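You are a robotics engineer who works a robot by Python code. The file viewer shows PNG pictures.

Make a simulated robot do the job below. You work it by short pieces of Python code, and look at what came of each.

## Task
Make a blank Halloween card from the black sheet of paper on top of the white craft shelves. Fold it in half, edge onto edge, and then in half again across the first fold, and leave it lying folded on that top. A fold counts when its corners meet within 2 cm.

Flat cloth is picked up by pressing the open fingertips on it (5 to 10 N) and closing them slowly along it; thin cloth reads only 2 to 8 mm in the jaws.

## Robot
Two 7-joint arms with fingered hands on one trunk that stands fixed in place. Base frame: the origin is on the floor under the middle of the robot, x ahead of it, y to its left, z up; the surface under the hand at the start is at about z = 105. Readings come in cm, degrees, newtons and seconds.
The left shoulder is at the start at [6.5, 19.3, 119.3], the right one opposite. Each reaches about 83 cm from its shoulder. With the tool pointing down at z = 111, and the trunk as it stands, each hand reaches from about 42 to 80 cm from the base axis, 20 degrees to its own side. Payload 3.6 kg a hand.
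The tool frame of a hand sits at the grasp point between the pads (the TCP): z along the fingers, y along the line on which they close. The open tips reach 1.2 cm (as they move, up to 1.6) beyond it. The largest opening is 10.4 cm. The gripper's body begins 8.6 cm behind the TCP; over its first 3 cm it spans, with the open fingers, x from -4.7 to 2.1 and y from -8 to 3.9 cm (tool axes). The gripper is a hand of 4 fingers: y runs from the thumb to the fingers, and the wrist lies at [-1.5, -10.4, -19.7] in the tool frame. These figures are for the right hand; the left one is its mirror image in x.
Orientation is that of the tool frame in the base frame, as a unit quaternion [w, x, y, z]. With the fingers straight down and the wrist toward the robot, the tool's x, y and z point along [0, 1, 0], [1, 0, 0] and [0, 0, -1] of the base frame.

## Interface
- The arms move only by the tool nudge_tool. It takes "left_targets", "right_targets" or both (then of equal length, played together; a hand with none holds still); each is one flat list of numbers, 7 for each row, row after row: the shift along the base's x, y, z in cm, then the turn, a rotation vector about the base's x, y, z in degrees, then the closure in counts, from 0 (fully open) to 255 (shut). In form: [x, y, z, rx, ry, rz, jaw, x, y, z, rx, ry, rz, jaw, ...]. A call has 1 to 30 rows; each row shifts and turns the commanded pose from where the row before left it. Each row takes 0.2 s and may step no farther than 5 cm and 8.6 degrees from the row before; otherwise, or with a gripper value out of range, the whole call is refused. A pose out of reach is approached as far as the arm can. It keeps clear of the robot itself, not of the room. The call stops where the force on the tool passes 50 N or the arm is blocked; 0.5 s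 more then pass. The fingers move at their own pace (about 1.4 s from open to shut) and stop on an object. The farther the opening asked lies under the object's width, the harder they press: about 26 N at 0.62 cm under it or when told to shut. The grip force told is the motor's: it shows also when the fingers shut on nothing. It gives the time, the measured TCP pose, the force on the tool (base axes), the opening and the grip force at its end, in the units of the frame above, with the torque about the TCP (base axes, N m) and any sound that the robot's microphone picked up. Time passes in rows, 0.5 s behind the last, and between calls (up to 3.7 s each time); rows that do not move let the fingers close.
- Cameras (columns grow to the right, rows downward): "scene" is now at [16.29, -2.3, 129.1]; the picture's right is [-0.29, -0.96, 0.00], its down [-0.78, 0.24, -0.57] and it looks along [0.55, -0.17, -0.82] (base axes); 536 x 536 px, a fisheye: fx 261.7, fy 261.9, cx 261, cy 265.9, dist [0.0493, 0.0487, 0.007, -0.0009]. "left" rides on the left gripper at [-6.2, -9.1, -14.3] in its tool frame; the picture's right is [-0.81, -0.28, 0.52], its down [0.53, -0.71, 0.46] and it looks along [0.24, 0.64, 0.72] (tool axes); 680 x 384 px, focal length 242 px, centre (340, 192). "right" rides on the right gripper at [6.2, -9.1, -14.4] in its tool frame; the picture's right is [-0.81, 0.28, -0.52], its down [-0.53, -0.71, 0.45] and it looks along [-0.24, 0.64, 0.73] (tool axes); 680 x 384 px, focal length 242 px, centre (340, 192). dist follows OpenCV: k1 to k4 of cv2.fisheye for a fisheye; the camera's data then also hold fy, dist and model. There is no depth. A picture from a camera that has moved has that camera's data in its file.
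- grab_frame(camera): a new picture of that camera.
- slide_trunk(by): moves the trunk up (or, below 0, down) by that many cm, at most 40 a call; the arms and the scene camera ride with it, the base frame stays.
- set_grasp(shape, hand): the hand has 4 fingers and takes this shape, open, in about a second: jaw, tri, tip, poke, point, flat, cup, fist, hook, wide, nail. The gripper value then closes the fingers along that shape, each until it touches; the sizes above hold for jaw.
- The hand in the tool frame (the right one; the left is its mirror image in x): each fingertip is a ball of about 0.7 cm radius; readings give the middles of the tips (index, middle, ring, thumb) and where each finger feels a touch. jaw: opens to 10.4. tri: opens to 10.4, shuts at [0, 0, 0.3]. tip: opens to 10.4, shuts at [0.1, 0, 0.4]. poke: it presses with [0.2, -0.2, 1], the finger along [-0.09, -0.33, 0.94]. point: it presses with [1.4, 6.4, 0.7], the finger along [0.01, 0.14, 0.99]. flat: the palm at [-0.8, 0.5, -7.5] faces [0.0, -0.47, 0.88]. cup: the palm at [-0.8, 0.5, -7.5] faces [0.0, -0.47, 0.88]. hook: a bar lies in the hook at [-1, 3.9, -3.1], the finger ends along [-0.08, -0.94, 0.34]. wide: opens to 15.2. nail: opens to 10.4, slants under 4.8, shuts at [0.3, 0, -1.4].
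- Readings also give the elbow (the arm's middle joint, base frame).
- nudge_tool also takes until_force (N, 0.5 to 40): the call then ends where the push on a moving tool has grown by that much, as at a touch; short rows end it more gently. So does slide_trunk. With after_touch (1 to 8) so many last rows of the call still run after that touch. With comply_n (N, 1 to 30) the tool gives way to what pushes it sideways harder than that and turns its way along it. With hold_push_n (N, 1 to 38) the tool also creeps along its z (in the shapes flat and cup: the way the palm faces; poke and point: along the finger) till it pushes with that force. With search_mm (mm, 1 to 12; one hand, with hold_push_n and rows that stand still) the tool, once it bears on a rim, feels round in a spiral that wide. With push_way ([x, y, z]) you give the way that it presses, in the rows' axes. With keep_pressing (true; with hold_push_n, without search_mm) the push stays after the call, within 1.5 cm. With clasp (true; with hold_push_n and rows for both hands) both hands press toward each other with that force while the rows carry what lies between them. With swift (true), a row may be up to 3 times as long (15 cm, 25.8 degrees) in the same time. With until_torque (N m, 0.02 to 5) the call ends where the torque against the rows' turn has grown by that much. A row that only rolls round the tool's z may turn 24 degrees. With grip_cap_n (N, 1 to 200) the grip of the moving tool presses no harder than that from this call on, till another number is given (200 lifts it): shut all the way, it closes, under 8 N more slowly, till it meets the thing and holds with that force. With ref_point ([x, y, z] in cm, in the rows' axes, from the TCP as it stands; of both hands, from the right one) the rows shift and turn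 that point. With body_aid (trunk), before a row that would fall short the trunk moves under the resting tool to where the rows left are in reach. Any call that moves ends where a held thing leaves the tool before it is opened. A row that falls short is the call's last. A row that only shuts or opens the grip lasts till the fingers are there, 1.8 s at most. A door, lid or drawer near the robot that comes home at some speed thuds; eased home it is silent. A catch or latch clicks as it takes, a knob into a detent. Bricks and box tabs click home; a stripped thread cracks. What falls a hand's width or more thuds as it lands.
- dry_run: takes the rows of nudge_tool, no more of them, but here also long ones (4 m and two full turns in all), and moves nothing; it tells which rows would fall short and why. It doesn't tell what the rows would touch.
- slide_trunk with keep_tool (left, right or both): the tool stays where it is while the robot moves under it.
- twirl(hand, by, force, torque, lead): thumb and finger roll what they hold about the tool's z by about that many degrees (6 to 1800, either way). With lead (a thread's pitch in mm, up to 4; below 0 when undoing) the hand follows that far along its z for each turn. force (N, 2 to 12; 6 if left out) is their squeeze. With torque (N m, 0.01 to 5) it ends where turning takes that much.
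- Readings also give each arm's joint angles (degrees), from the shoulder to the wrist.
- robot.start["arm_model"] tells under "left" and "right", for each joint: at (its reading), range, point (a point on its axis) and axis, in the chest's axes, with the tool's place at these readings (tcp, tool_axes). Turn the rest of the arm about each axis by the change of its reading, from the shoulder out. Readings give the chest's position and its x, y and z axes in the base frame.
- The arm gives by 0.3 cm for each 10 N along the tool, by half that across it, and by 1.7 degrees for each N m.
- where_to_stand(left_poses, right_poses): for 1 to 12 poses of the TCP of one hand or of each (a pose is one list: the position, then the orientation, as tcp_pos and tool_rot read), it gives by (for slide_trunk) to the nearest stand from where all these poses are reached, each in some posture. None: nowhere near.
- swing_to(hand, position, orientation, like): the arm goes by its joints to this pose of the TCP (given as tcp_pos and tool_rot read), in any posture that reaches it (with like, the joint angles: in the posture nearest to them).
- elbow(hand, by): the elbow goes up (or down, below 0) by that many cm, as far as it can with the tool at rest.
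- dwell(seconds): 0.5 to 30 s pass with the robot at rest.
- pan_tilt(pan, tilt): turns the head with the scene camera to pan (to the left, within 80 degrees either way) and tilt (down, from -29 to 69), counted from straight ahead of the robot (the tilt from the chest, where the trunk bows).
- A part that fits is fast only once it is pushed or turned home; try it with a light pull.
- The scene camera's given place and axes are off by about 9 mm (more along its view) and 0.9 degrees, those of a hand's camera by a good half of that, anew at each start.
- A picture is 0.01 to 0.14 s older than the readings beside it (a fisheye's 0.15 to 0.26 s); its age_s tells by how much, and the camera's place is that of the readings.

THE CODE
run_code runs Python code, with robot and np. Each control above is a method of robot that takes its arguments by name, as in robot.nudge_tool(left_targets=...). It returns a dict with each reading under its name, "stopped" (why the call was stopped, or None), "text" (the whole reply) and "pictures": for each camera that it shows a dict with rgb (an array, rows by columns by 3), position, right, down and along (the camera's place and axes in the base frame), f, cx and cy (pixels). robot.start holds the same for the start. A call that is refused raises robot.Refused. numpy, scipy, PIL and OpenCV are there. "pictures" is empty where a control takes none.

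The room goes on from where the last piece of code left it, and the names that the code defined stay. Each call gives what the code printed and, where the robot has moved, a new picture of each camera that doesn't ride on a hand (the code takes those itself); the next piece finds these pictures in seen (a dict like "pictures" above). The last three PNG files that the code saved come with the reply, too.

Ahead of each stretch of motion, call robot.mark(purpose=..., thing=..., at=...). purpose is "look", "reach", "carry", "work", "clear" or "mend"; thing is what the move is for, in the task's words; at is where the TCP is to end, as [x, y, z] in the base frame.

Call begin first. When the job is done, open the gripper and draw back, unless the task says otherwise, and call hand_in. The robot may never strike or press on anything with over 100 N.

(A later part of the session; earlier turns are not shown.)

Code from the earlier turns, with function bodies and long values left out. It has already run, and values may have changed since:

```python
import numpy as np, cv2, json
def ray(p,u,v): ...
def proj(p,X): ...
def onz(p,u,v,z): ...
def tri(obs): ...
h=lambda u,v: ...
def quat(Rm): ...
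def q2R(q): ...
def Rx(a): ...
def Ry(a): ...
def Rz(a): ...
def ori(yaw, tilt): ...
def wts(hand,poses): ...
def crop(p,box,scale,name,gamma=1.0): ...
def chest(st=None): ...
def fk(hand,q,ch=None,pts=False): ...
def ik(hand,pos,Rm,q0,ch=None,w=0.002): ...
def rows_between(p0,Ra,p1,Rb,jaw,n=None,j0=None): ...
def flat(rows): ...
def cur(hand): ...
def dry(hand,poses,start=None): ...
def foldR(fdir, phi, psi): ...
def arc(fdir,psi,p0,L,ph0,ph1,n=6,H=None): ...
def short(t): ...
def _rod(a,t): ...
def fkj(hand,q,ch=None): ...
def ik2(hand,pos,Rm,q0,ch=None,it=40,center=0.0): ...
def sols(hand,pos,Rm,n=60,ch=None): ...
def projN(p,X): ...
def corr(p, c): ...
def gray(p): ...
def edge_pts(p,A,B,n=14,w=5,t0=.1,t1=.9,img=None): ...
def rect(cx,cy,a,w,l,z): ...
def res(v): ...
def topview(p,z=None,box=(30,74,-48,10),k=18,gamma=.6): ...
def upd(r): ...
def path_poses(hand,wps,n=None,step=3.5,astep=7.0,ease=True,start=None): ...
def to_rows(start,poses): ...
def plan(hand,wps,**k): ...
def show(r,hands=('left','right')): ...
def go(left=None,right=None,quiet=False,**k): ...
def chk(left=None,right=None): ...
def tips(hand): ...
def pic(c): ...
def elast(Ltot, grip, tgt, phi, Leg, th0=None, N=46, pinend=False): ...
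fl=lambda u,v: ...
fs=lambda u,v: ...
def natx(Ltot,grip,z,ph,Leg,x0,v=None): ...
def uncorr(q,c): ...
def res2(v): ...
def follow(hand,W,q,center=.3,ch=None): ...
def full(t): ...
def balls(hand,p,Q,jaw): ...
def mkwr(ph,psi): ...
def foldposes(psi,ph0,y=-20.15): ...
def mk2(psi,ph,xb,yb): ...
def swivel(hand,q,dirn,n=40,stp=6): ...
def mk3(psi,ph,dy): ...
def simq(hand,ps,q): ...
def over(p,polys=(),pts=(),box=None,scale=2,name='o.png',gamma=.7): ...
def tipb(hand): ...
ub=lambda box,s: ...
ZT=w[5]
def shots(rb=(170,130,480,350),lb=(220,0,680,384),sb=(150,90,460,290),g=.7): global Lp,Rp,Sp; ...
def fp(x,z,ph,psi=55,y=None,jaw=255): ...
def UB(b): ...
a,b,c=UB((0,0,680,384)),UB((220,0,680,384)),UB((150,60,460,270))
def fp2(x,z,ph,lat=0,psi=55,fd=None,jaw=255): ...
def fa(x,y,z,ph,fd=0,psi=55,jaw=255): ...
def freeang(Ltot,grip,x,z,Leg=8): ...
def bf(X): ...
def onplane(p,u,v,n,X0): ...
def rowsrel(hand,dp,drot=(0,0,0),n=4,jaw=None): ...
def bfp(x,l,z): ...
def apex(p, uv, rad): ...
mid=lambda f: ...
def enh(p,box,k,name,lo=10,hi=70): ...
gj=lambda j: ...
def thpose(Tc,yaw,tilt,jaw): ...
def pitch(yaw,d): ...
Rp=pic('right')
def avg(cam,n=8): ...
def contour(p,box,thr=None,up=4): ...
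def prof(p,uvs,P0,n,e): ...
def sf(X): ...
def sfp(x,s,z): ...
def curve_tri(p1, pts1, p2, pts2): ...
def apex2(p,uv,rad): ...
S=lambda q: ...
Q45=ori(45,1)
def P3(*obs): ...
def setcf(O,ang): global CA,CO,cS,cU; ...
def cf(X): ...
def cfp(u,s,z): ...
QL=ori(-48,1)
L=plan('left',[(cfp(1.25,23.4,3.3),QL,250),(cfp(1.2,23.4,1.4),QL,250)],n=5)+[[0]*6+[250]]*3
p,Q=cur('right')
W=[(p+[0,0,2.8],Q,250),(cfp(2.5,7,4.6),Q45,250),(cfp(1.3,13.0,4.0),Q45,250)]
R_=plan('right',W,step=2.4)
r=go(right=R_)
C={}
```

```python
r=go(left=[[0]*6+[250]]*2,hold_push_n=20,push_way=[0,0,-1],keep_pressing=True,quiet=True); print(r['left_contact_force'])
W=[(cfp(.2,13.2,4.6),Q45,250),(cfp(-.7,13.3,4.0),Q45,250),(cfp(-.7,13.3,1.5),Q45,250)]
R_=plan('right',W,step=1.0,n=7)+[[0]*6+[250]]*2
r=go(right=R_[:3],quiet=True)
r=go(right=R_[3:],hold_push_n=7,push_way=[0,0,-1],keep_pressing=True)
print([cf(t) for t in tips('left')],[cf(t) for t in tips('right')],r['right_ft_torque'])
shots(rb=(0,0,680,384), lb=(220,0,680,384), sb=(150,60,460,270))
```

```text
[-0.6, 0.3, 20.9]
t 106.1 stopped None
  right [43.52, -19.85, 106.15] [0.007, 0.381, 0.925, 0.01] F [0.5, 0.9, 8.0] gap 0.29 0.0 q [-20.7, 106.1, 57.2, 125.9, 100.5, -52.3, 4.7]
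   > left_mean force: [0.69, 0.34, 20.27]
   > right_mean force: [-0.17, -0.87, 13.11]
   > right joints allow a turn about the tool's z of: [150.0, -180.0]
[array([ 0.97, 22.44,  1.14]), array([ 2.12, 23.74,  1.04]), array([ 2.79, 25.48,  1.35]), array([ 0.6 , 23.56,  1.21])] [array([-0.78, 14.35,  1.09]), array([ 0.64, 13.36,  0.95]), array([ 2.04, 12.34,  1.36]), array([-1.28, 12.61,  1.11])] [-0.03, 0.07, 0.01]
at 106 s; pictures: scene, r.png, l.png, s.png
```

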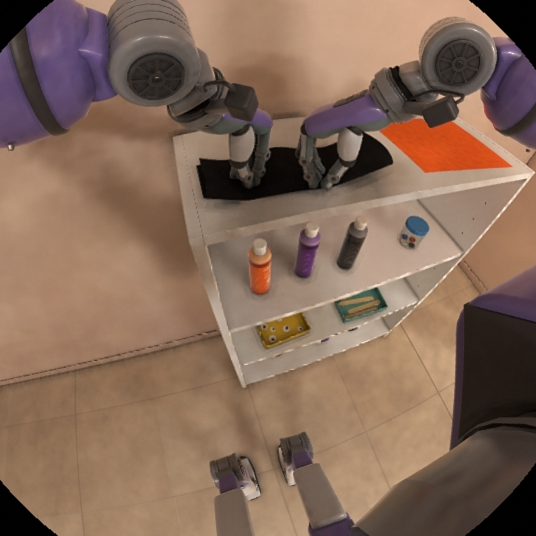

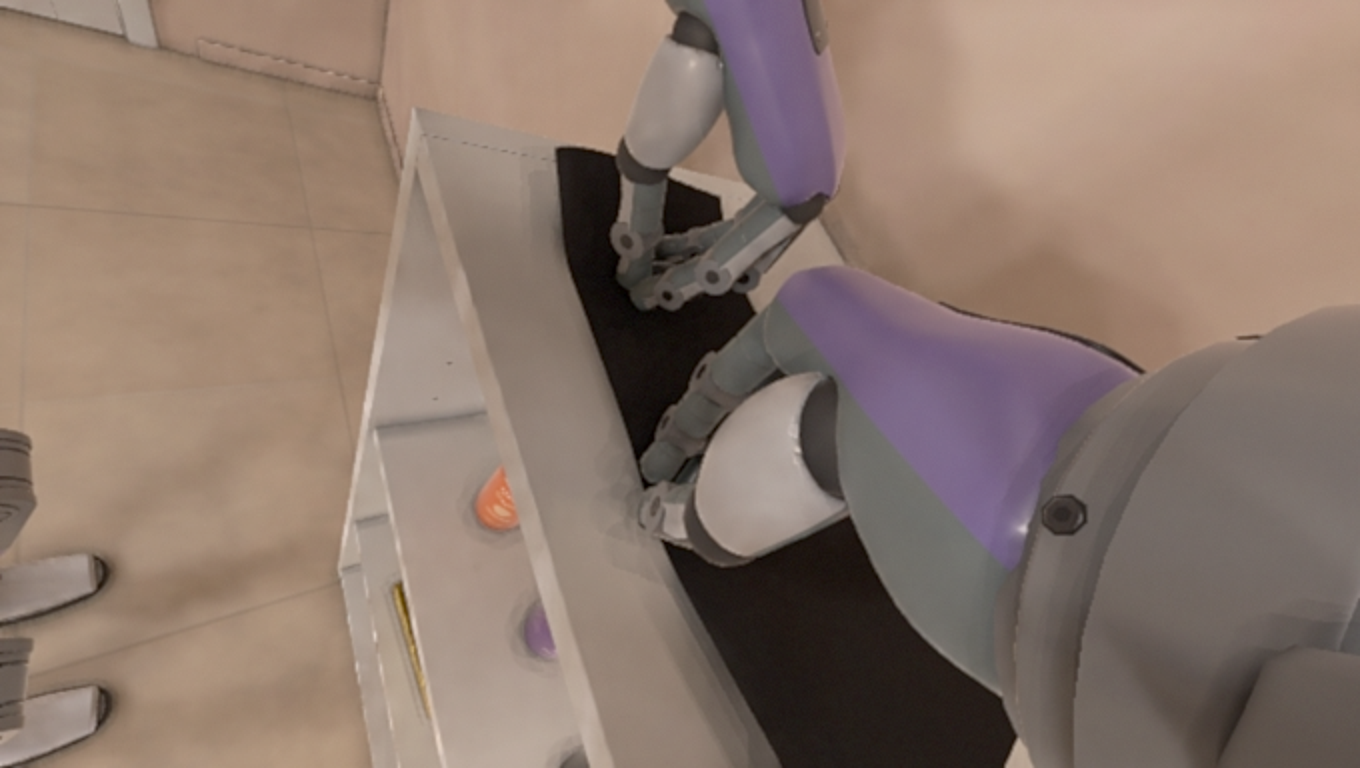

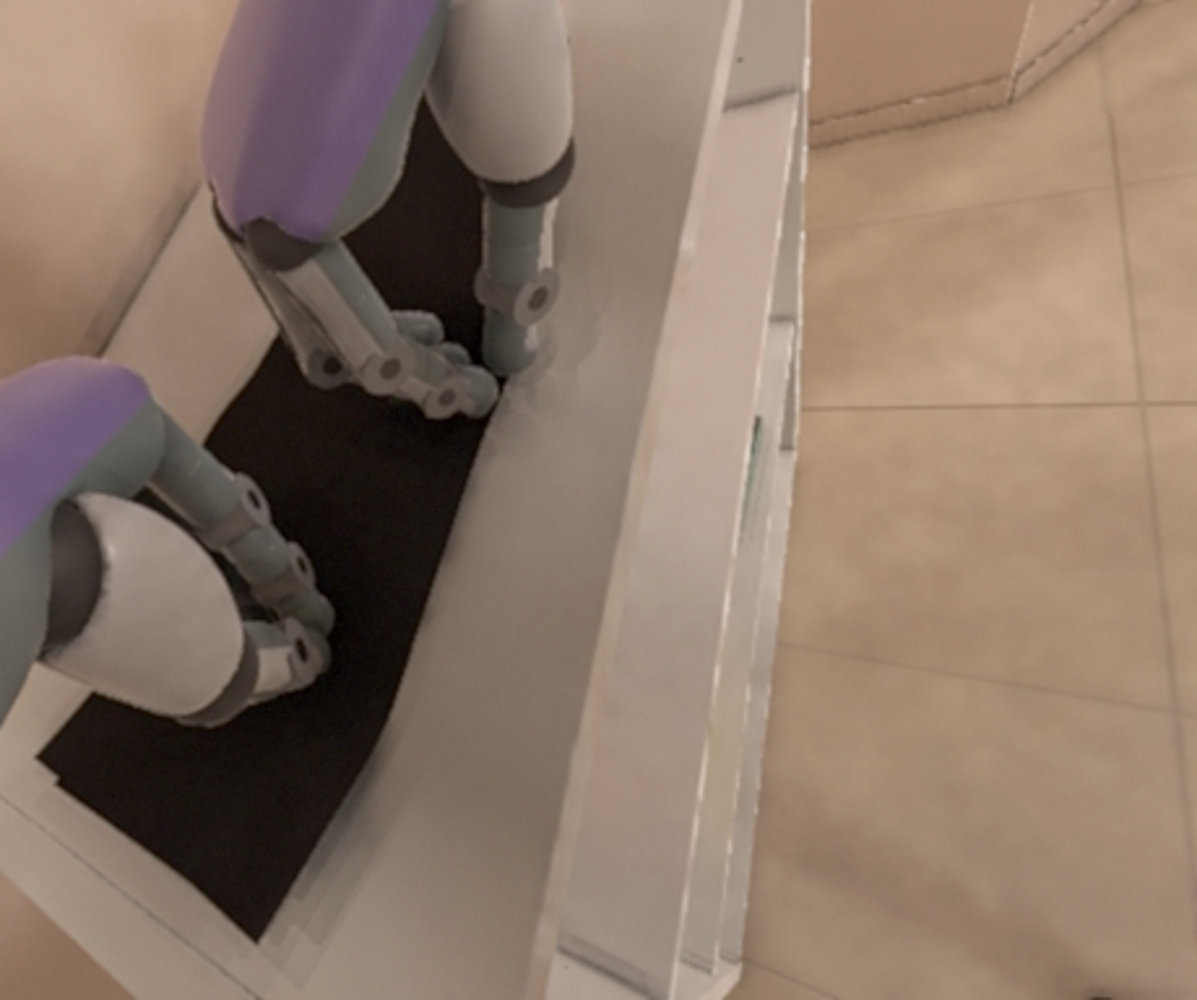

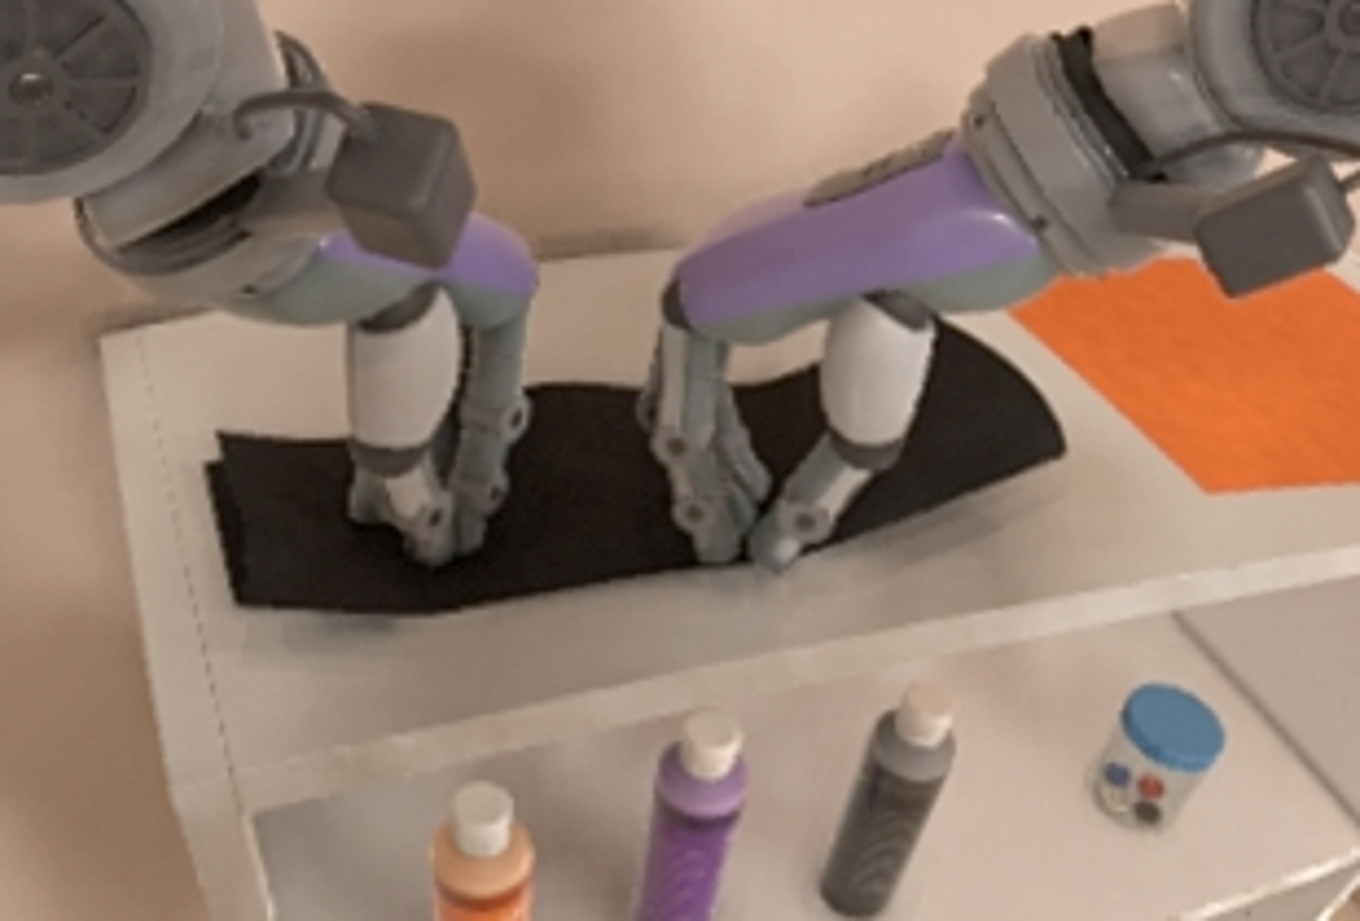

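```python
print([cf(onz(Rp,*a(*uv),ZT+.25)) for uv in ((568,262),(595,340),(620,410),(640,468),(667,553))])
print([cf(onz(Lp,*b(*uv),ZT+.25)) for uv in ((385,725),(425,605),(460,500),(490,420))])
p,Q=cur('right')
W=[(cfp(-.05,10.5,cf(p)[2]),Q,250),(cfp(.85,2.0,cf(p)[2]),Q,250)]
R2=plan('right',W,n=13)+[[0]*6+[250]]
print(full(chk(right=R2)))
robot.mark(purpose='work',thing='black sheet of paper',at=list(map(float,W[-1][0])))
r=go(right=R2,hold_push_n=6,push_way=[0,0,-1],keep_pressing=True)
print([cf(t) for t in tips('left')],[cf(t) for t in tips('right')],r['right_ft_torque'],r['left_contact_force'])
shots(rb=(0,0,680,384), lb=(220,0,680,384), sb=(150,60,460,270))
```

```text
[array([-2.06, 24.43,  0.25]), array([-1.64, 20.22,  0.25]), array([-1.27, 16.85,  0.25]), array([-1.02, 14.31,  0.25]), array([-0.8 , 10.96,  0.25])]
[array([-2.17, 24.35,  0.25]), array([-1.77, 20.94,  0.25]), array([-1.38, 17.56,  0.25]), array([-1.15, 14.68,  0.25])]
every row is in reach
t 109.5 stopped None
  right [43.5, -31.44, 106.26] [0.005, 0.384, 0.923, 0.009] F [-1.0, -1.3, 7.2] gap 0.23 0.1 q [-16.9, 92.7, 56.0, 114.3, 109.0, -64.1, -19.5]
   > right joints allow a turn about the tool's z of: [180.0, -160.0]
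[array([ 0.98, 22.34,  0.98]), array([ 2.07, 23.77,  0.93]), array([ 2.78, 25.39,  1.25]), array([ 0.6 , 23.58,  1.16])] [array([0.81, 2.8 , 1.12]), array([2.14, 1.85, 1.11]), array([3.6 , 0.84, 1.45]), array([0.2 , 1.14, 1.2 ])] [-0.03, 0.12, 0.0] [-0.2, -1.3, 19.4]
at 110 s; pictures: scene, r.png, l.png, s.png
```

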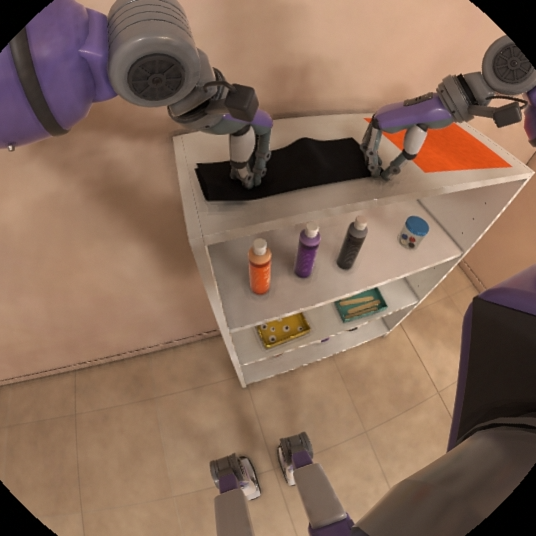

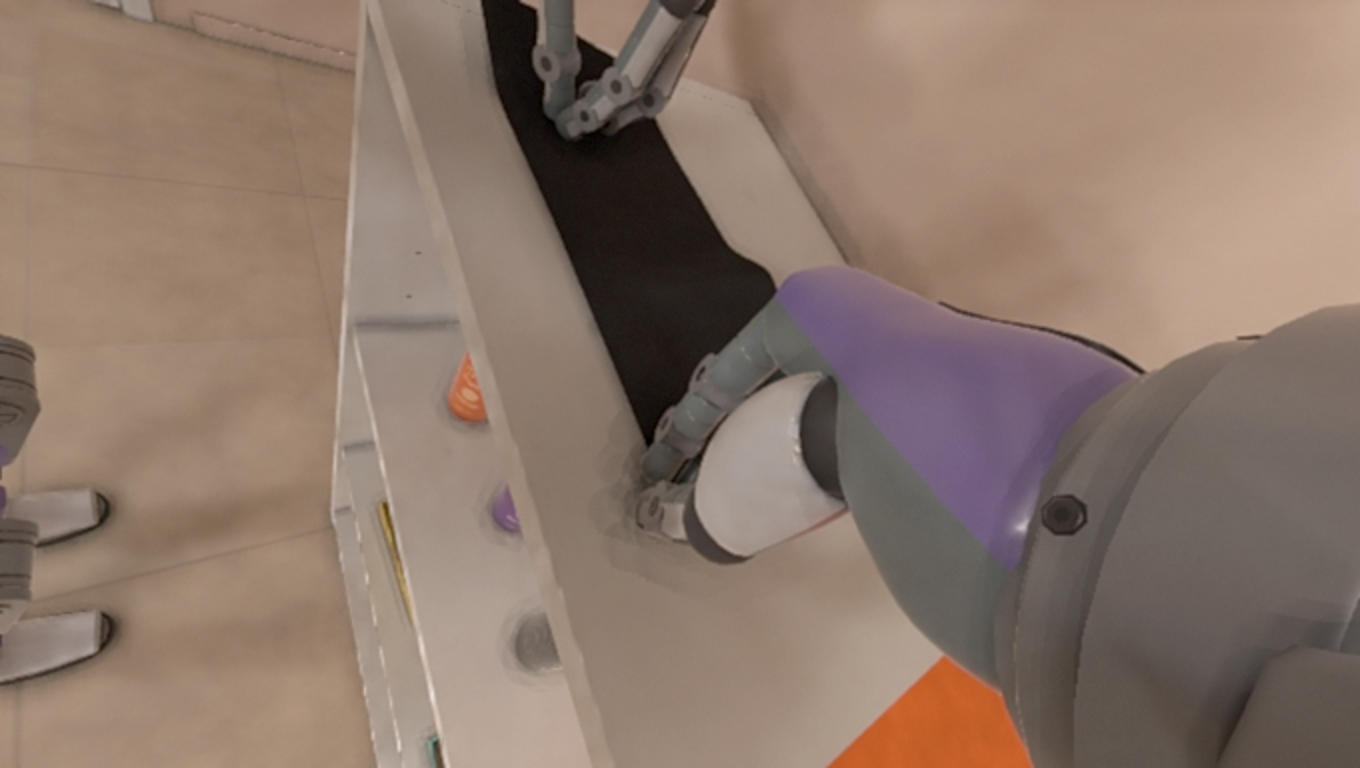

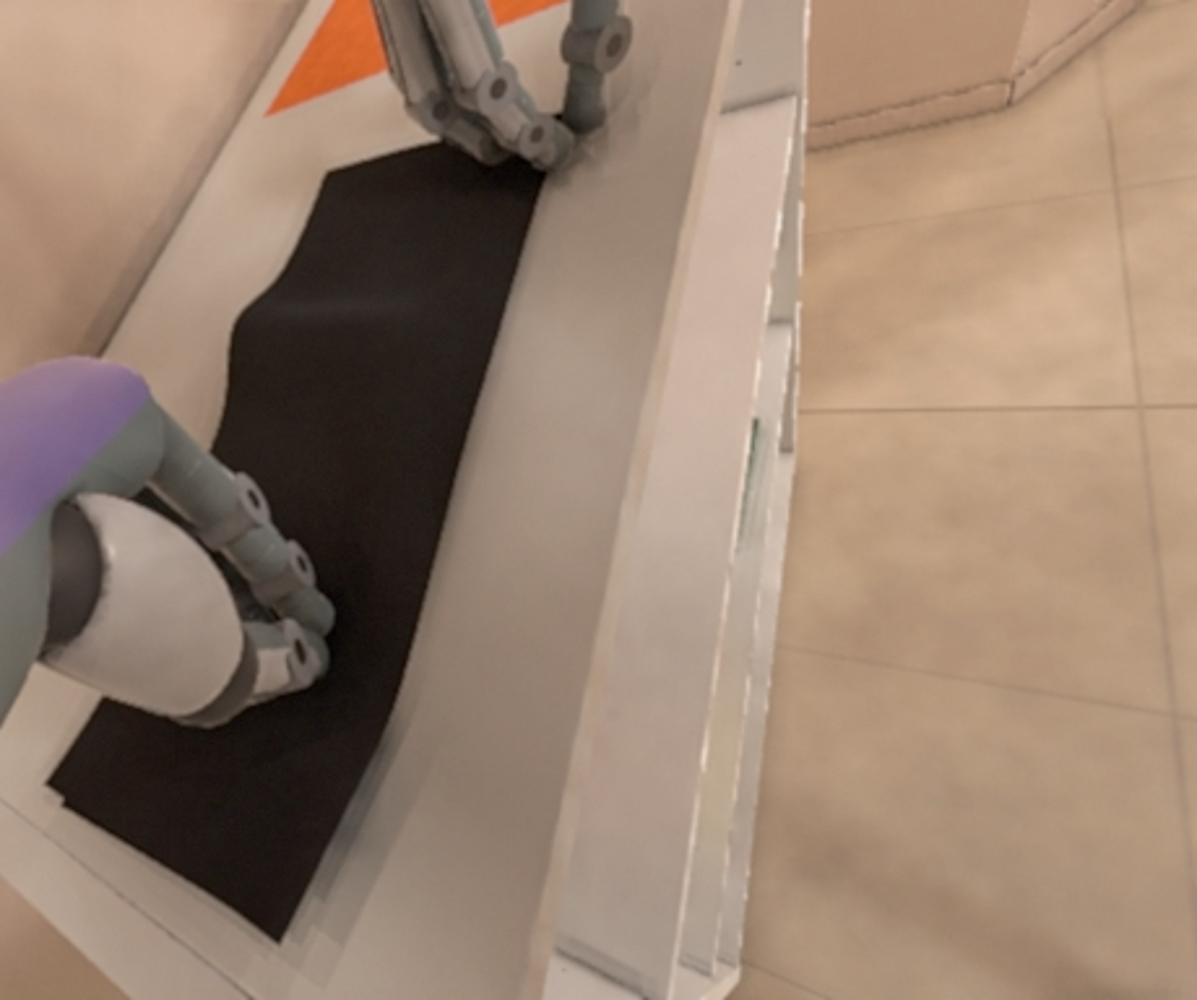

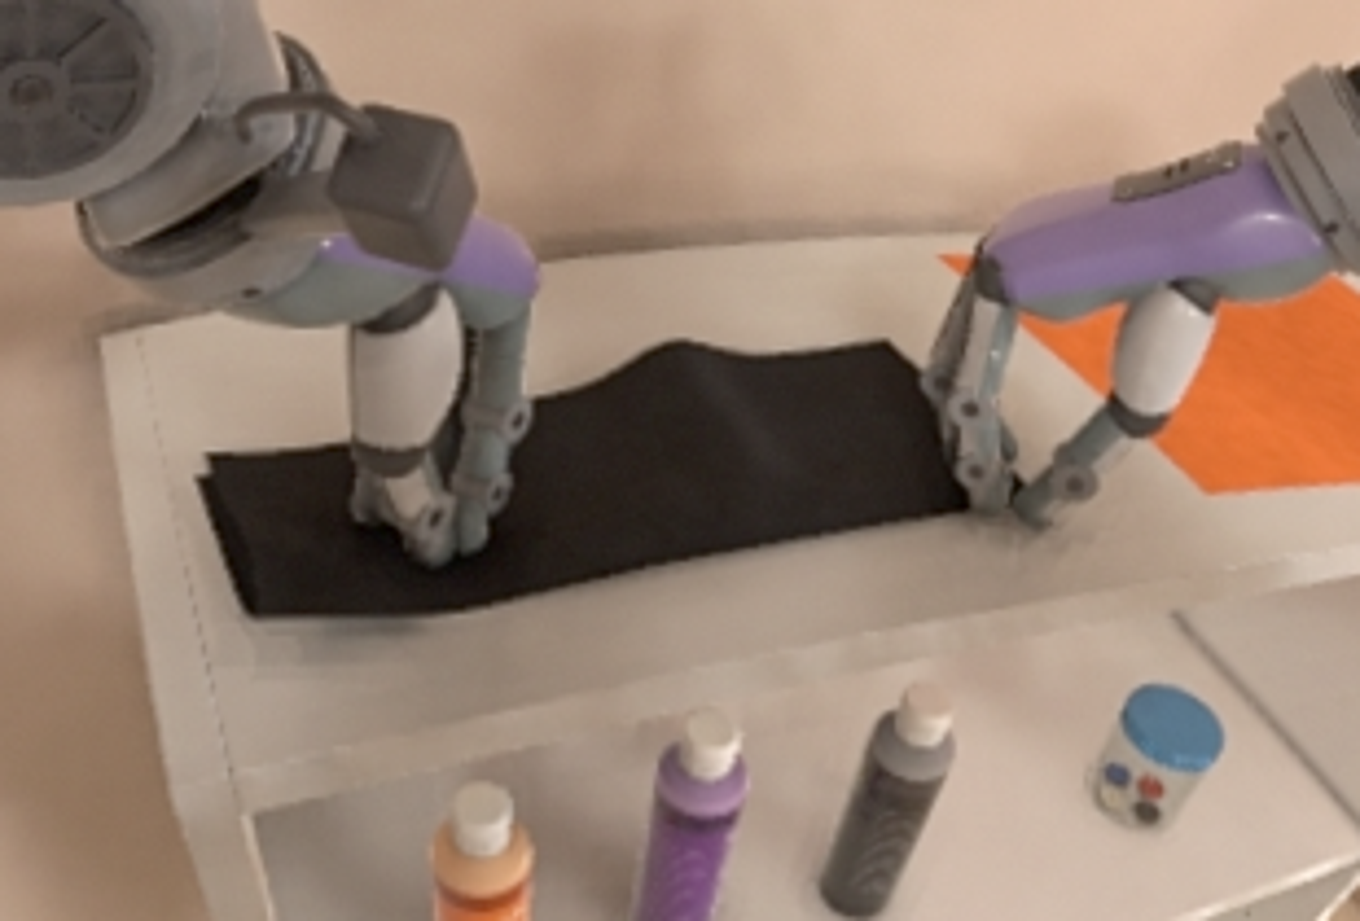

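```python
r=go(right=[[0]*6+[250]]*2,hold_push_n=16,push_way=[0,0,-1],keep_pressing=True,quiet=True); print(r['right_contact_force'])
p,Q=cur('left')
QL=ori(-42,1)
W=[(p+[0,0,3.5],Q,250),(cfp(.8,20,6.5),ori(-45,1),250),(cfp(0,13.3,5.5),QL,250)]
L=plan('left',W,step=2.4); print(len(L),full(chk(left=L)))
robot.mark(purpose='work',thing='black sheet of paper',at=list(map(float,cfp(0,13.3,1.5))))
r=go(left=L)
shots(rb=(0,0,680,384), lb=(220,0,680,384), sb=(150,60,460,270))
```

```text
[-3.8, -1.0, 17.8]
8 every row is in reach
t 113.1 stopped None
  left [44.3, -19.65, 109.35] [0.001, 0.913, 0.408, -0.002] F [0.3, 0.6, -0.2] gap 0.22 0.0 q [143.0, 1.1, -97.9, 94.4, -95.3, 58.5, -121.2]
   > left joints allow a turn about the tool's z of: [30.0, -70.0]
at 113 s; pictures: scene, r.png, l.png, s.png
```

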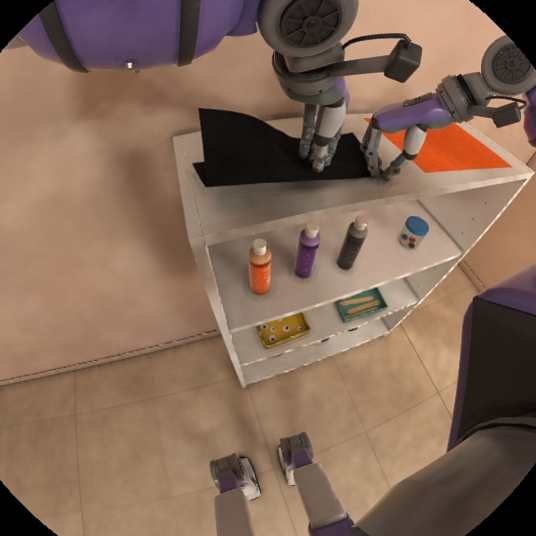

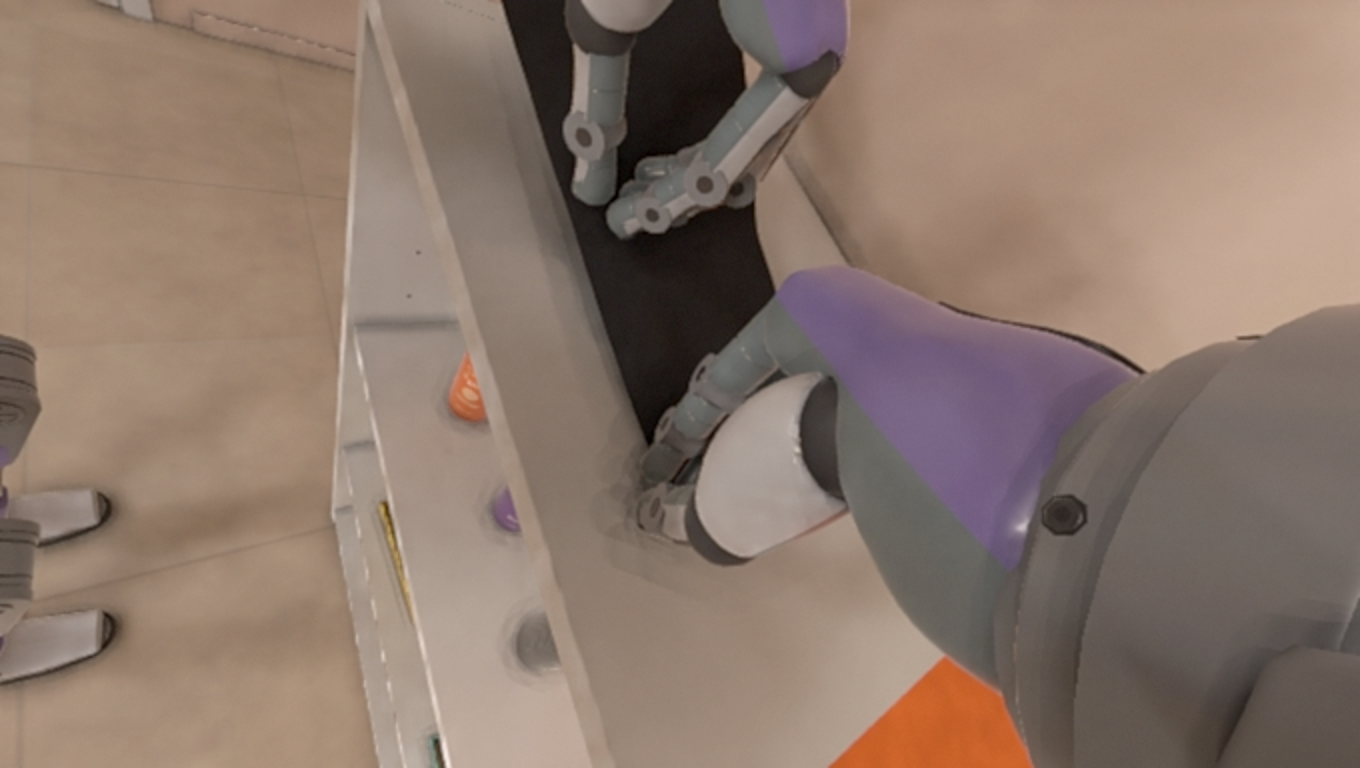

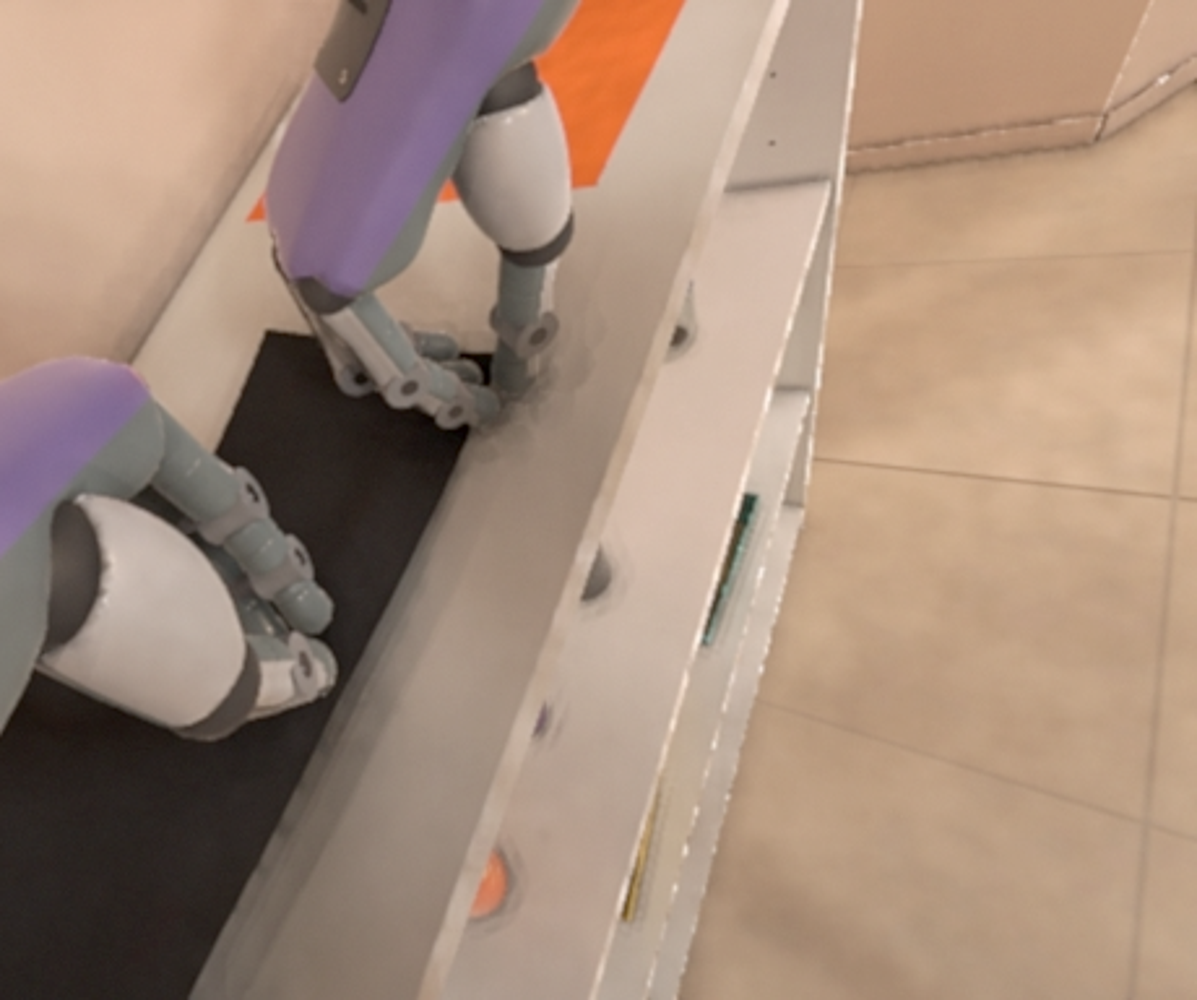

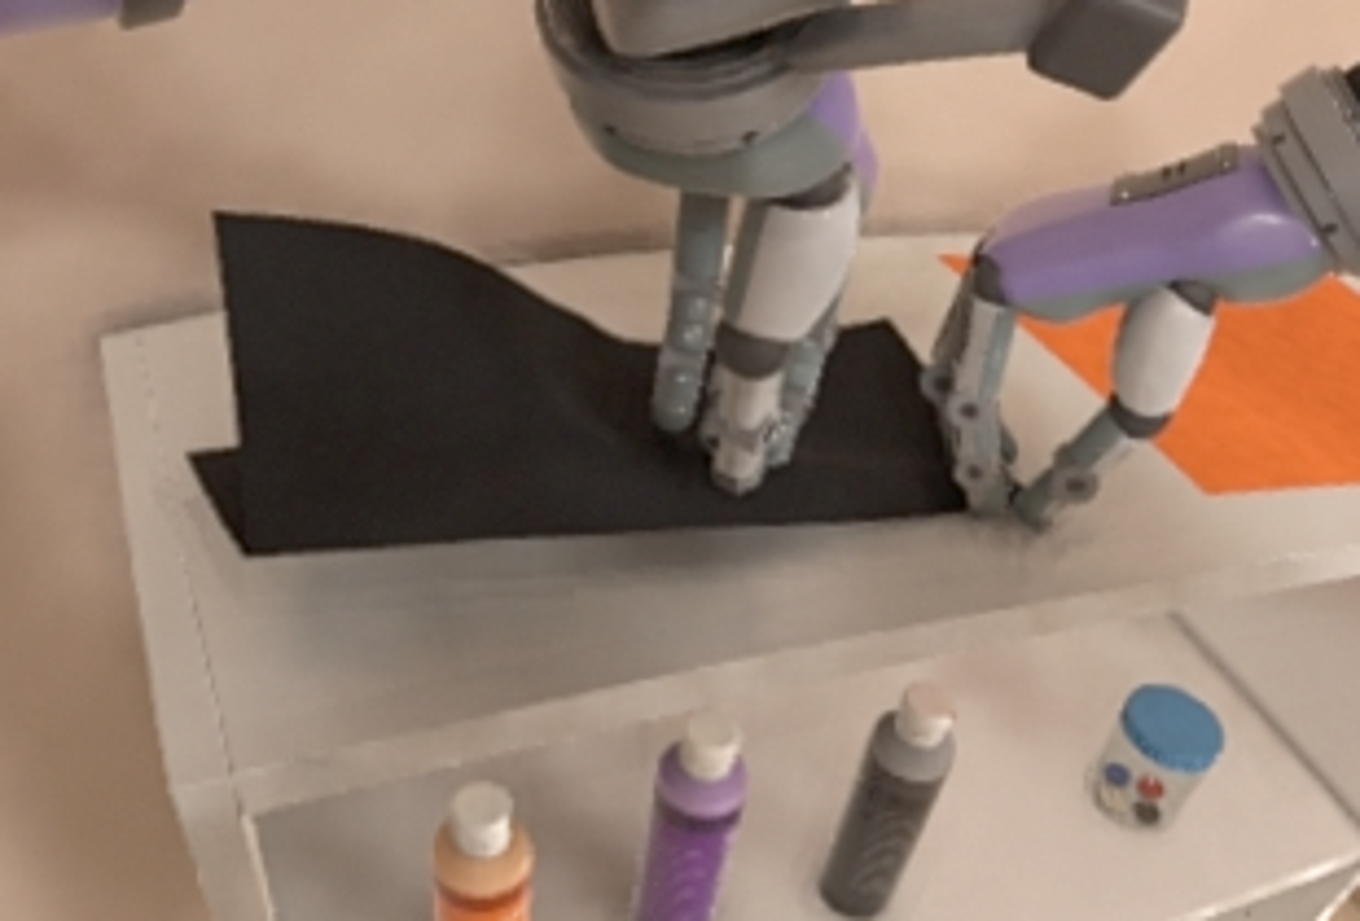

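```python
for X,e in curve_tri(Sp,[c(245,555),c(400,546),c(550,536),c(650,530),c(750,524),c(850,518),c(960,510)],Rp,[a(*uv) for uv in ((490,-30),(503,0),(535,110),(570,215),(610,345),(647,445))]): print('fold',cf(X),e)
for X,e in curve_tri(Sp,[c(550,536),c(650,530),c(750,524),c(850,518),c(960,510)],Lp,[b(*uv) for uv in ((190,999),(260,855),(335,700),(400,575),(468,432))]): print('fold',cf(X),e)
print('FRtop',cf(P3((Sp,*c(889,319)),(Lp,*b(266,331)))[0]),'FLlow',cf(onz(Sp,*c(189,455),ZT+.1)))
print([cf(t) for t in tips('left')],[cf(t) for t in tips('right')])
```

```text
fold [-2.58 29.43  3.53] 0.23
fold [-2.14 24.92  3.06] 0.0
fold [-1.47 20.18  2.32] 0.01
fold [-0.84 16.71  1.73] 0.0
fold [-0.4  13.04  1.34] 0.01
fold [0.08 9.04 0.95] 0.01
fold [0.89 4.04 0.47] 0.0
fold [-1.19 20.1   2.11] 0.01
fold [-0.38 16.53  1.37] 0.02
fold [ 0.15 12.79  0.93] 0.01
fold [0.76 8.64 0.45] 0.0
fold [1.45 3.71 0.07] 0.06
FRtop [12.19  2.54  2.65] FLlow [ 9.65 31.97  0.1 ]
[array([ 0.26, 12.7 ,  4.18]), array([ 1.27, 14.12,  4.2 ]), array([ 2.2 , 15.54,  4.51]), array([-0.8 , 14.16,  4.28])] [array([0.81, 2.84, 1.1 ]), array([2.14, 1.89, 1.09]), array([3.61, 0.88, 1.43]), array([0.23, 1.15, 1.21])]
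at 113 s; pictures: none, as the robot has not moved
```

```python
L=plan('left',[(cfp(.4,13.0,3.0),QL,250),(cfp(.45,12.9,1.55),QL,250)],n=5)+[[0]*6+[250]]
r=go(left=L,hold_push_n=6,push_way=[0,0,-1],keep_pressing=True,quiet=True)
Lp=pic('left'); print([cf(t) for t in tips('left')],r['left_contact_force'])
crop(Lp,(260,150,440,330),5,'l0.png',.7)
Sp=pic('scene'); crop(Sp,(180,110,420,220),5.5,'s0.png',.7)
Rp=pic('right'); crop(Rp,(200,0,420,260),4,'r0.png',.7)
```

```text
[array([ 0.58, 11.79,  1.07]), array([ 1.6 , 13.2 ,  1.09]), array([ 2.53, 14.63,  1.4 ]), array([-0.38, 13.34,  1.16])] [-1.6, 2.6, 14.6]
at 115 s; pictures: scene, l0.png, s0.png, r0.png
```

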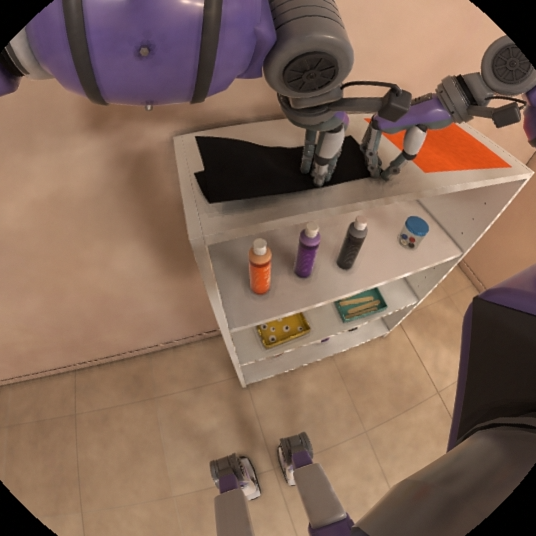

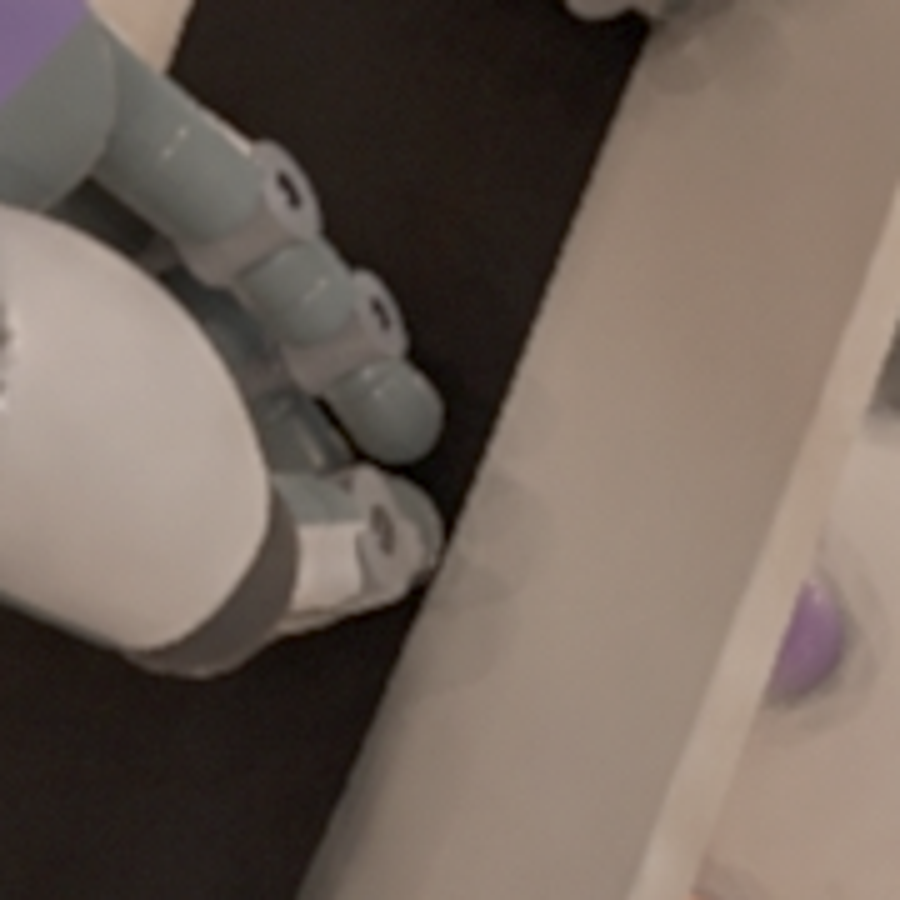

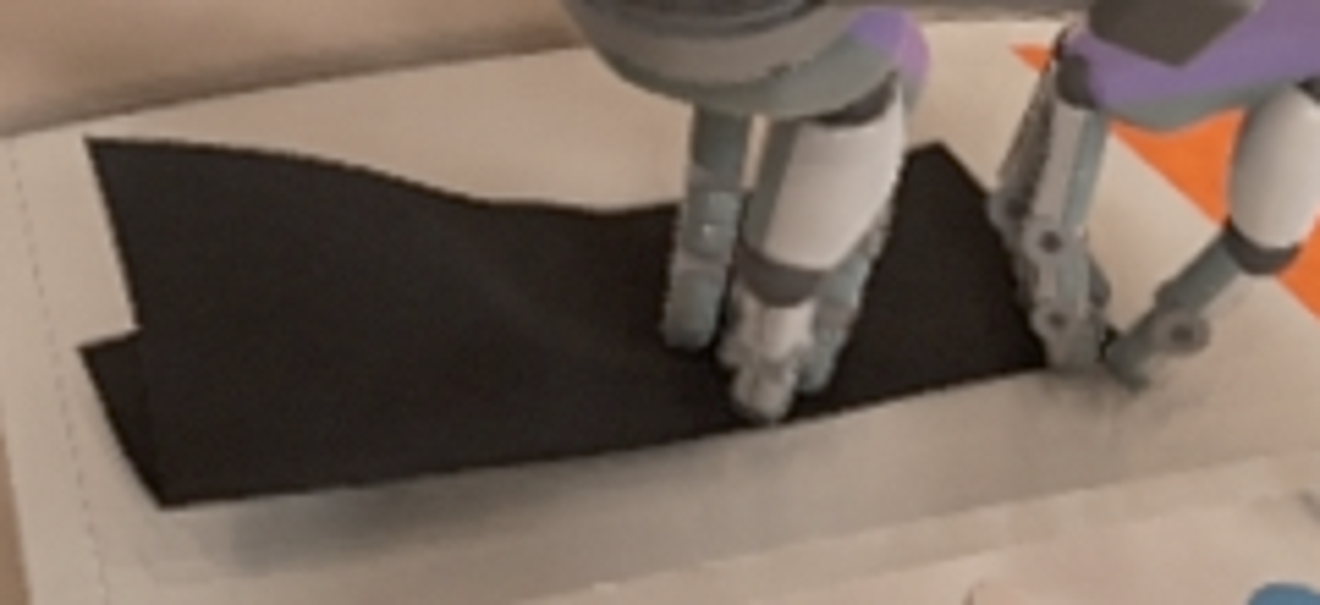

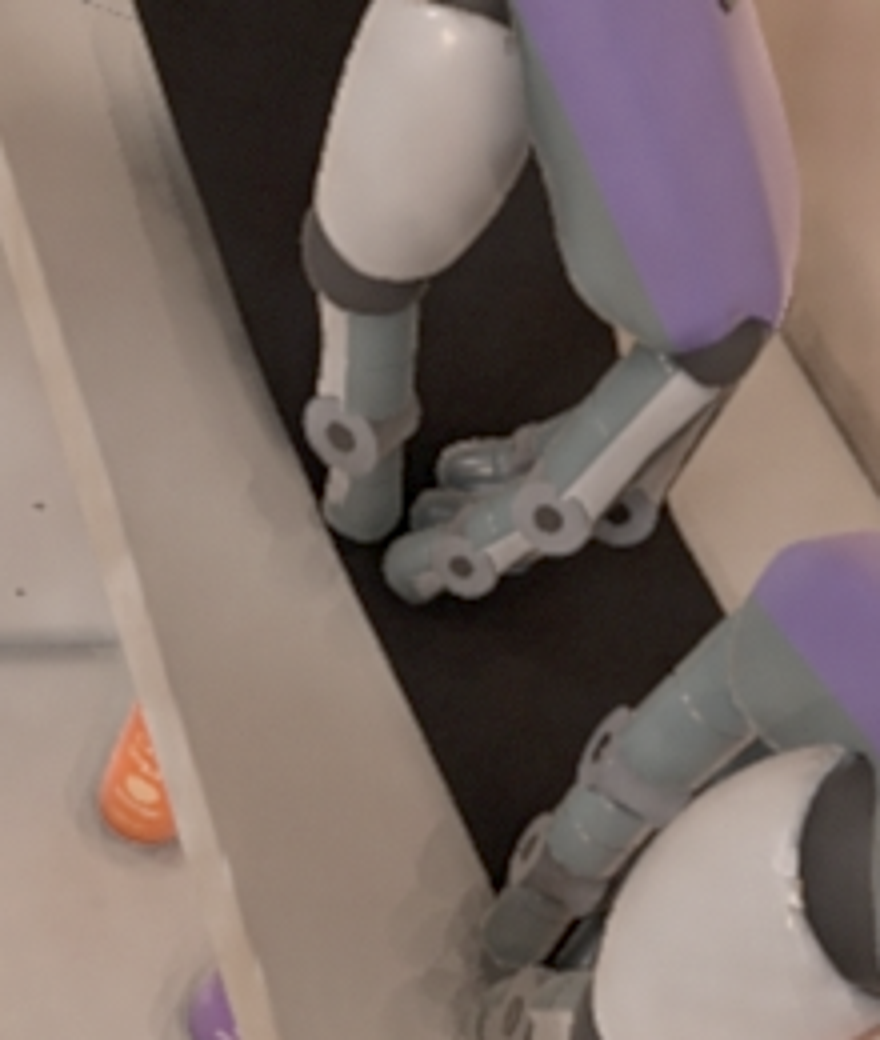

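```python
F1=np.array([cf(onz(Rp,200+u/4,v/4,ZT+.25)) for u,v in ((495,890),(420,735),(345,575),(300,470))]+[cf(onz(Lp,260+u/5,150+v/5,ZT+.25)) for u,v in ((648,35),(550,280),(470,490),(400,660))])
print(F1); k1,k0=np.polyfit(F1[:,1],F1[:,0],1); print(k1,k0)
p,Q=cur('left'); u0,s0,z0=cf(p); print(u0,s0,z0,u0-(k1*s0+k0))
s1=28.9; e=cfp(k1*s1+k0+1.15,s1,z0+.04)
L=plan('left',[(e,Q,250)],n=16)+[[0]*6+[250]]
print(full(chk(left=L)))
robot.mark(purpose='work',thing='black sheet of paper',at=list(map(float,e)))
r=go(left=L,hold_push_n=6,push_way=[0,0,-1],keep_pressing=True)
print([cf(t) for t in tips('left')],[cf(t) for t in tips('right')],r['right_contact_force'])
shots(rb=(0,0,680,384), lb=(220,0,680,384), sb=(150,60,460,270))
```

```text
[[ 1.09  3.88  0.25]
 [ 0.29  7.48  0.25]
 [-0.56 11.56  0.25]
 [-1.06 14.49  0.25]
 [ 1.04  3.89  0.25]
 [ 0.12  8.65  0.25]
 [-0.63 12.21  0.25]
 [-1.11 14.85  0.25]]
-0.2009298007070604 1.8309699938573671
0.2943358067795876 12.721185732188937 1.4487411498451337 1.019431126848444
every row is in reach
t 120.1 stopped None
  left [43.86, -4.18, 106.28] [0.011, 0.913, 0.407, 0.004] F [-0.6, -1.4, 5.5] gap 0.1 0.1 q [141.8, 30.0, -102.5, 121.1, -103.4, 55.0, -121.9]
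   > left joints allow a turn about the tool's z of: [30.0, -330.0]
[array([-2.3 , 27.96,  1.13]), array([-1.17, 29.28,  1.11]), array([-0.35, 30.8 ,  1.46]), array([-3.25, 29.37,  1.16])] [array([0.88, 3.03, 1.1 ]), array([2.21, 2.08, 1.09]), array([3.58, 0.92, 1.34]), array([0.43, 1.41, 1.13])] [-0.9, 2.6, 16.2]
at 120 s; pictures: scene, r.png, l.png, s.png
```

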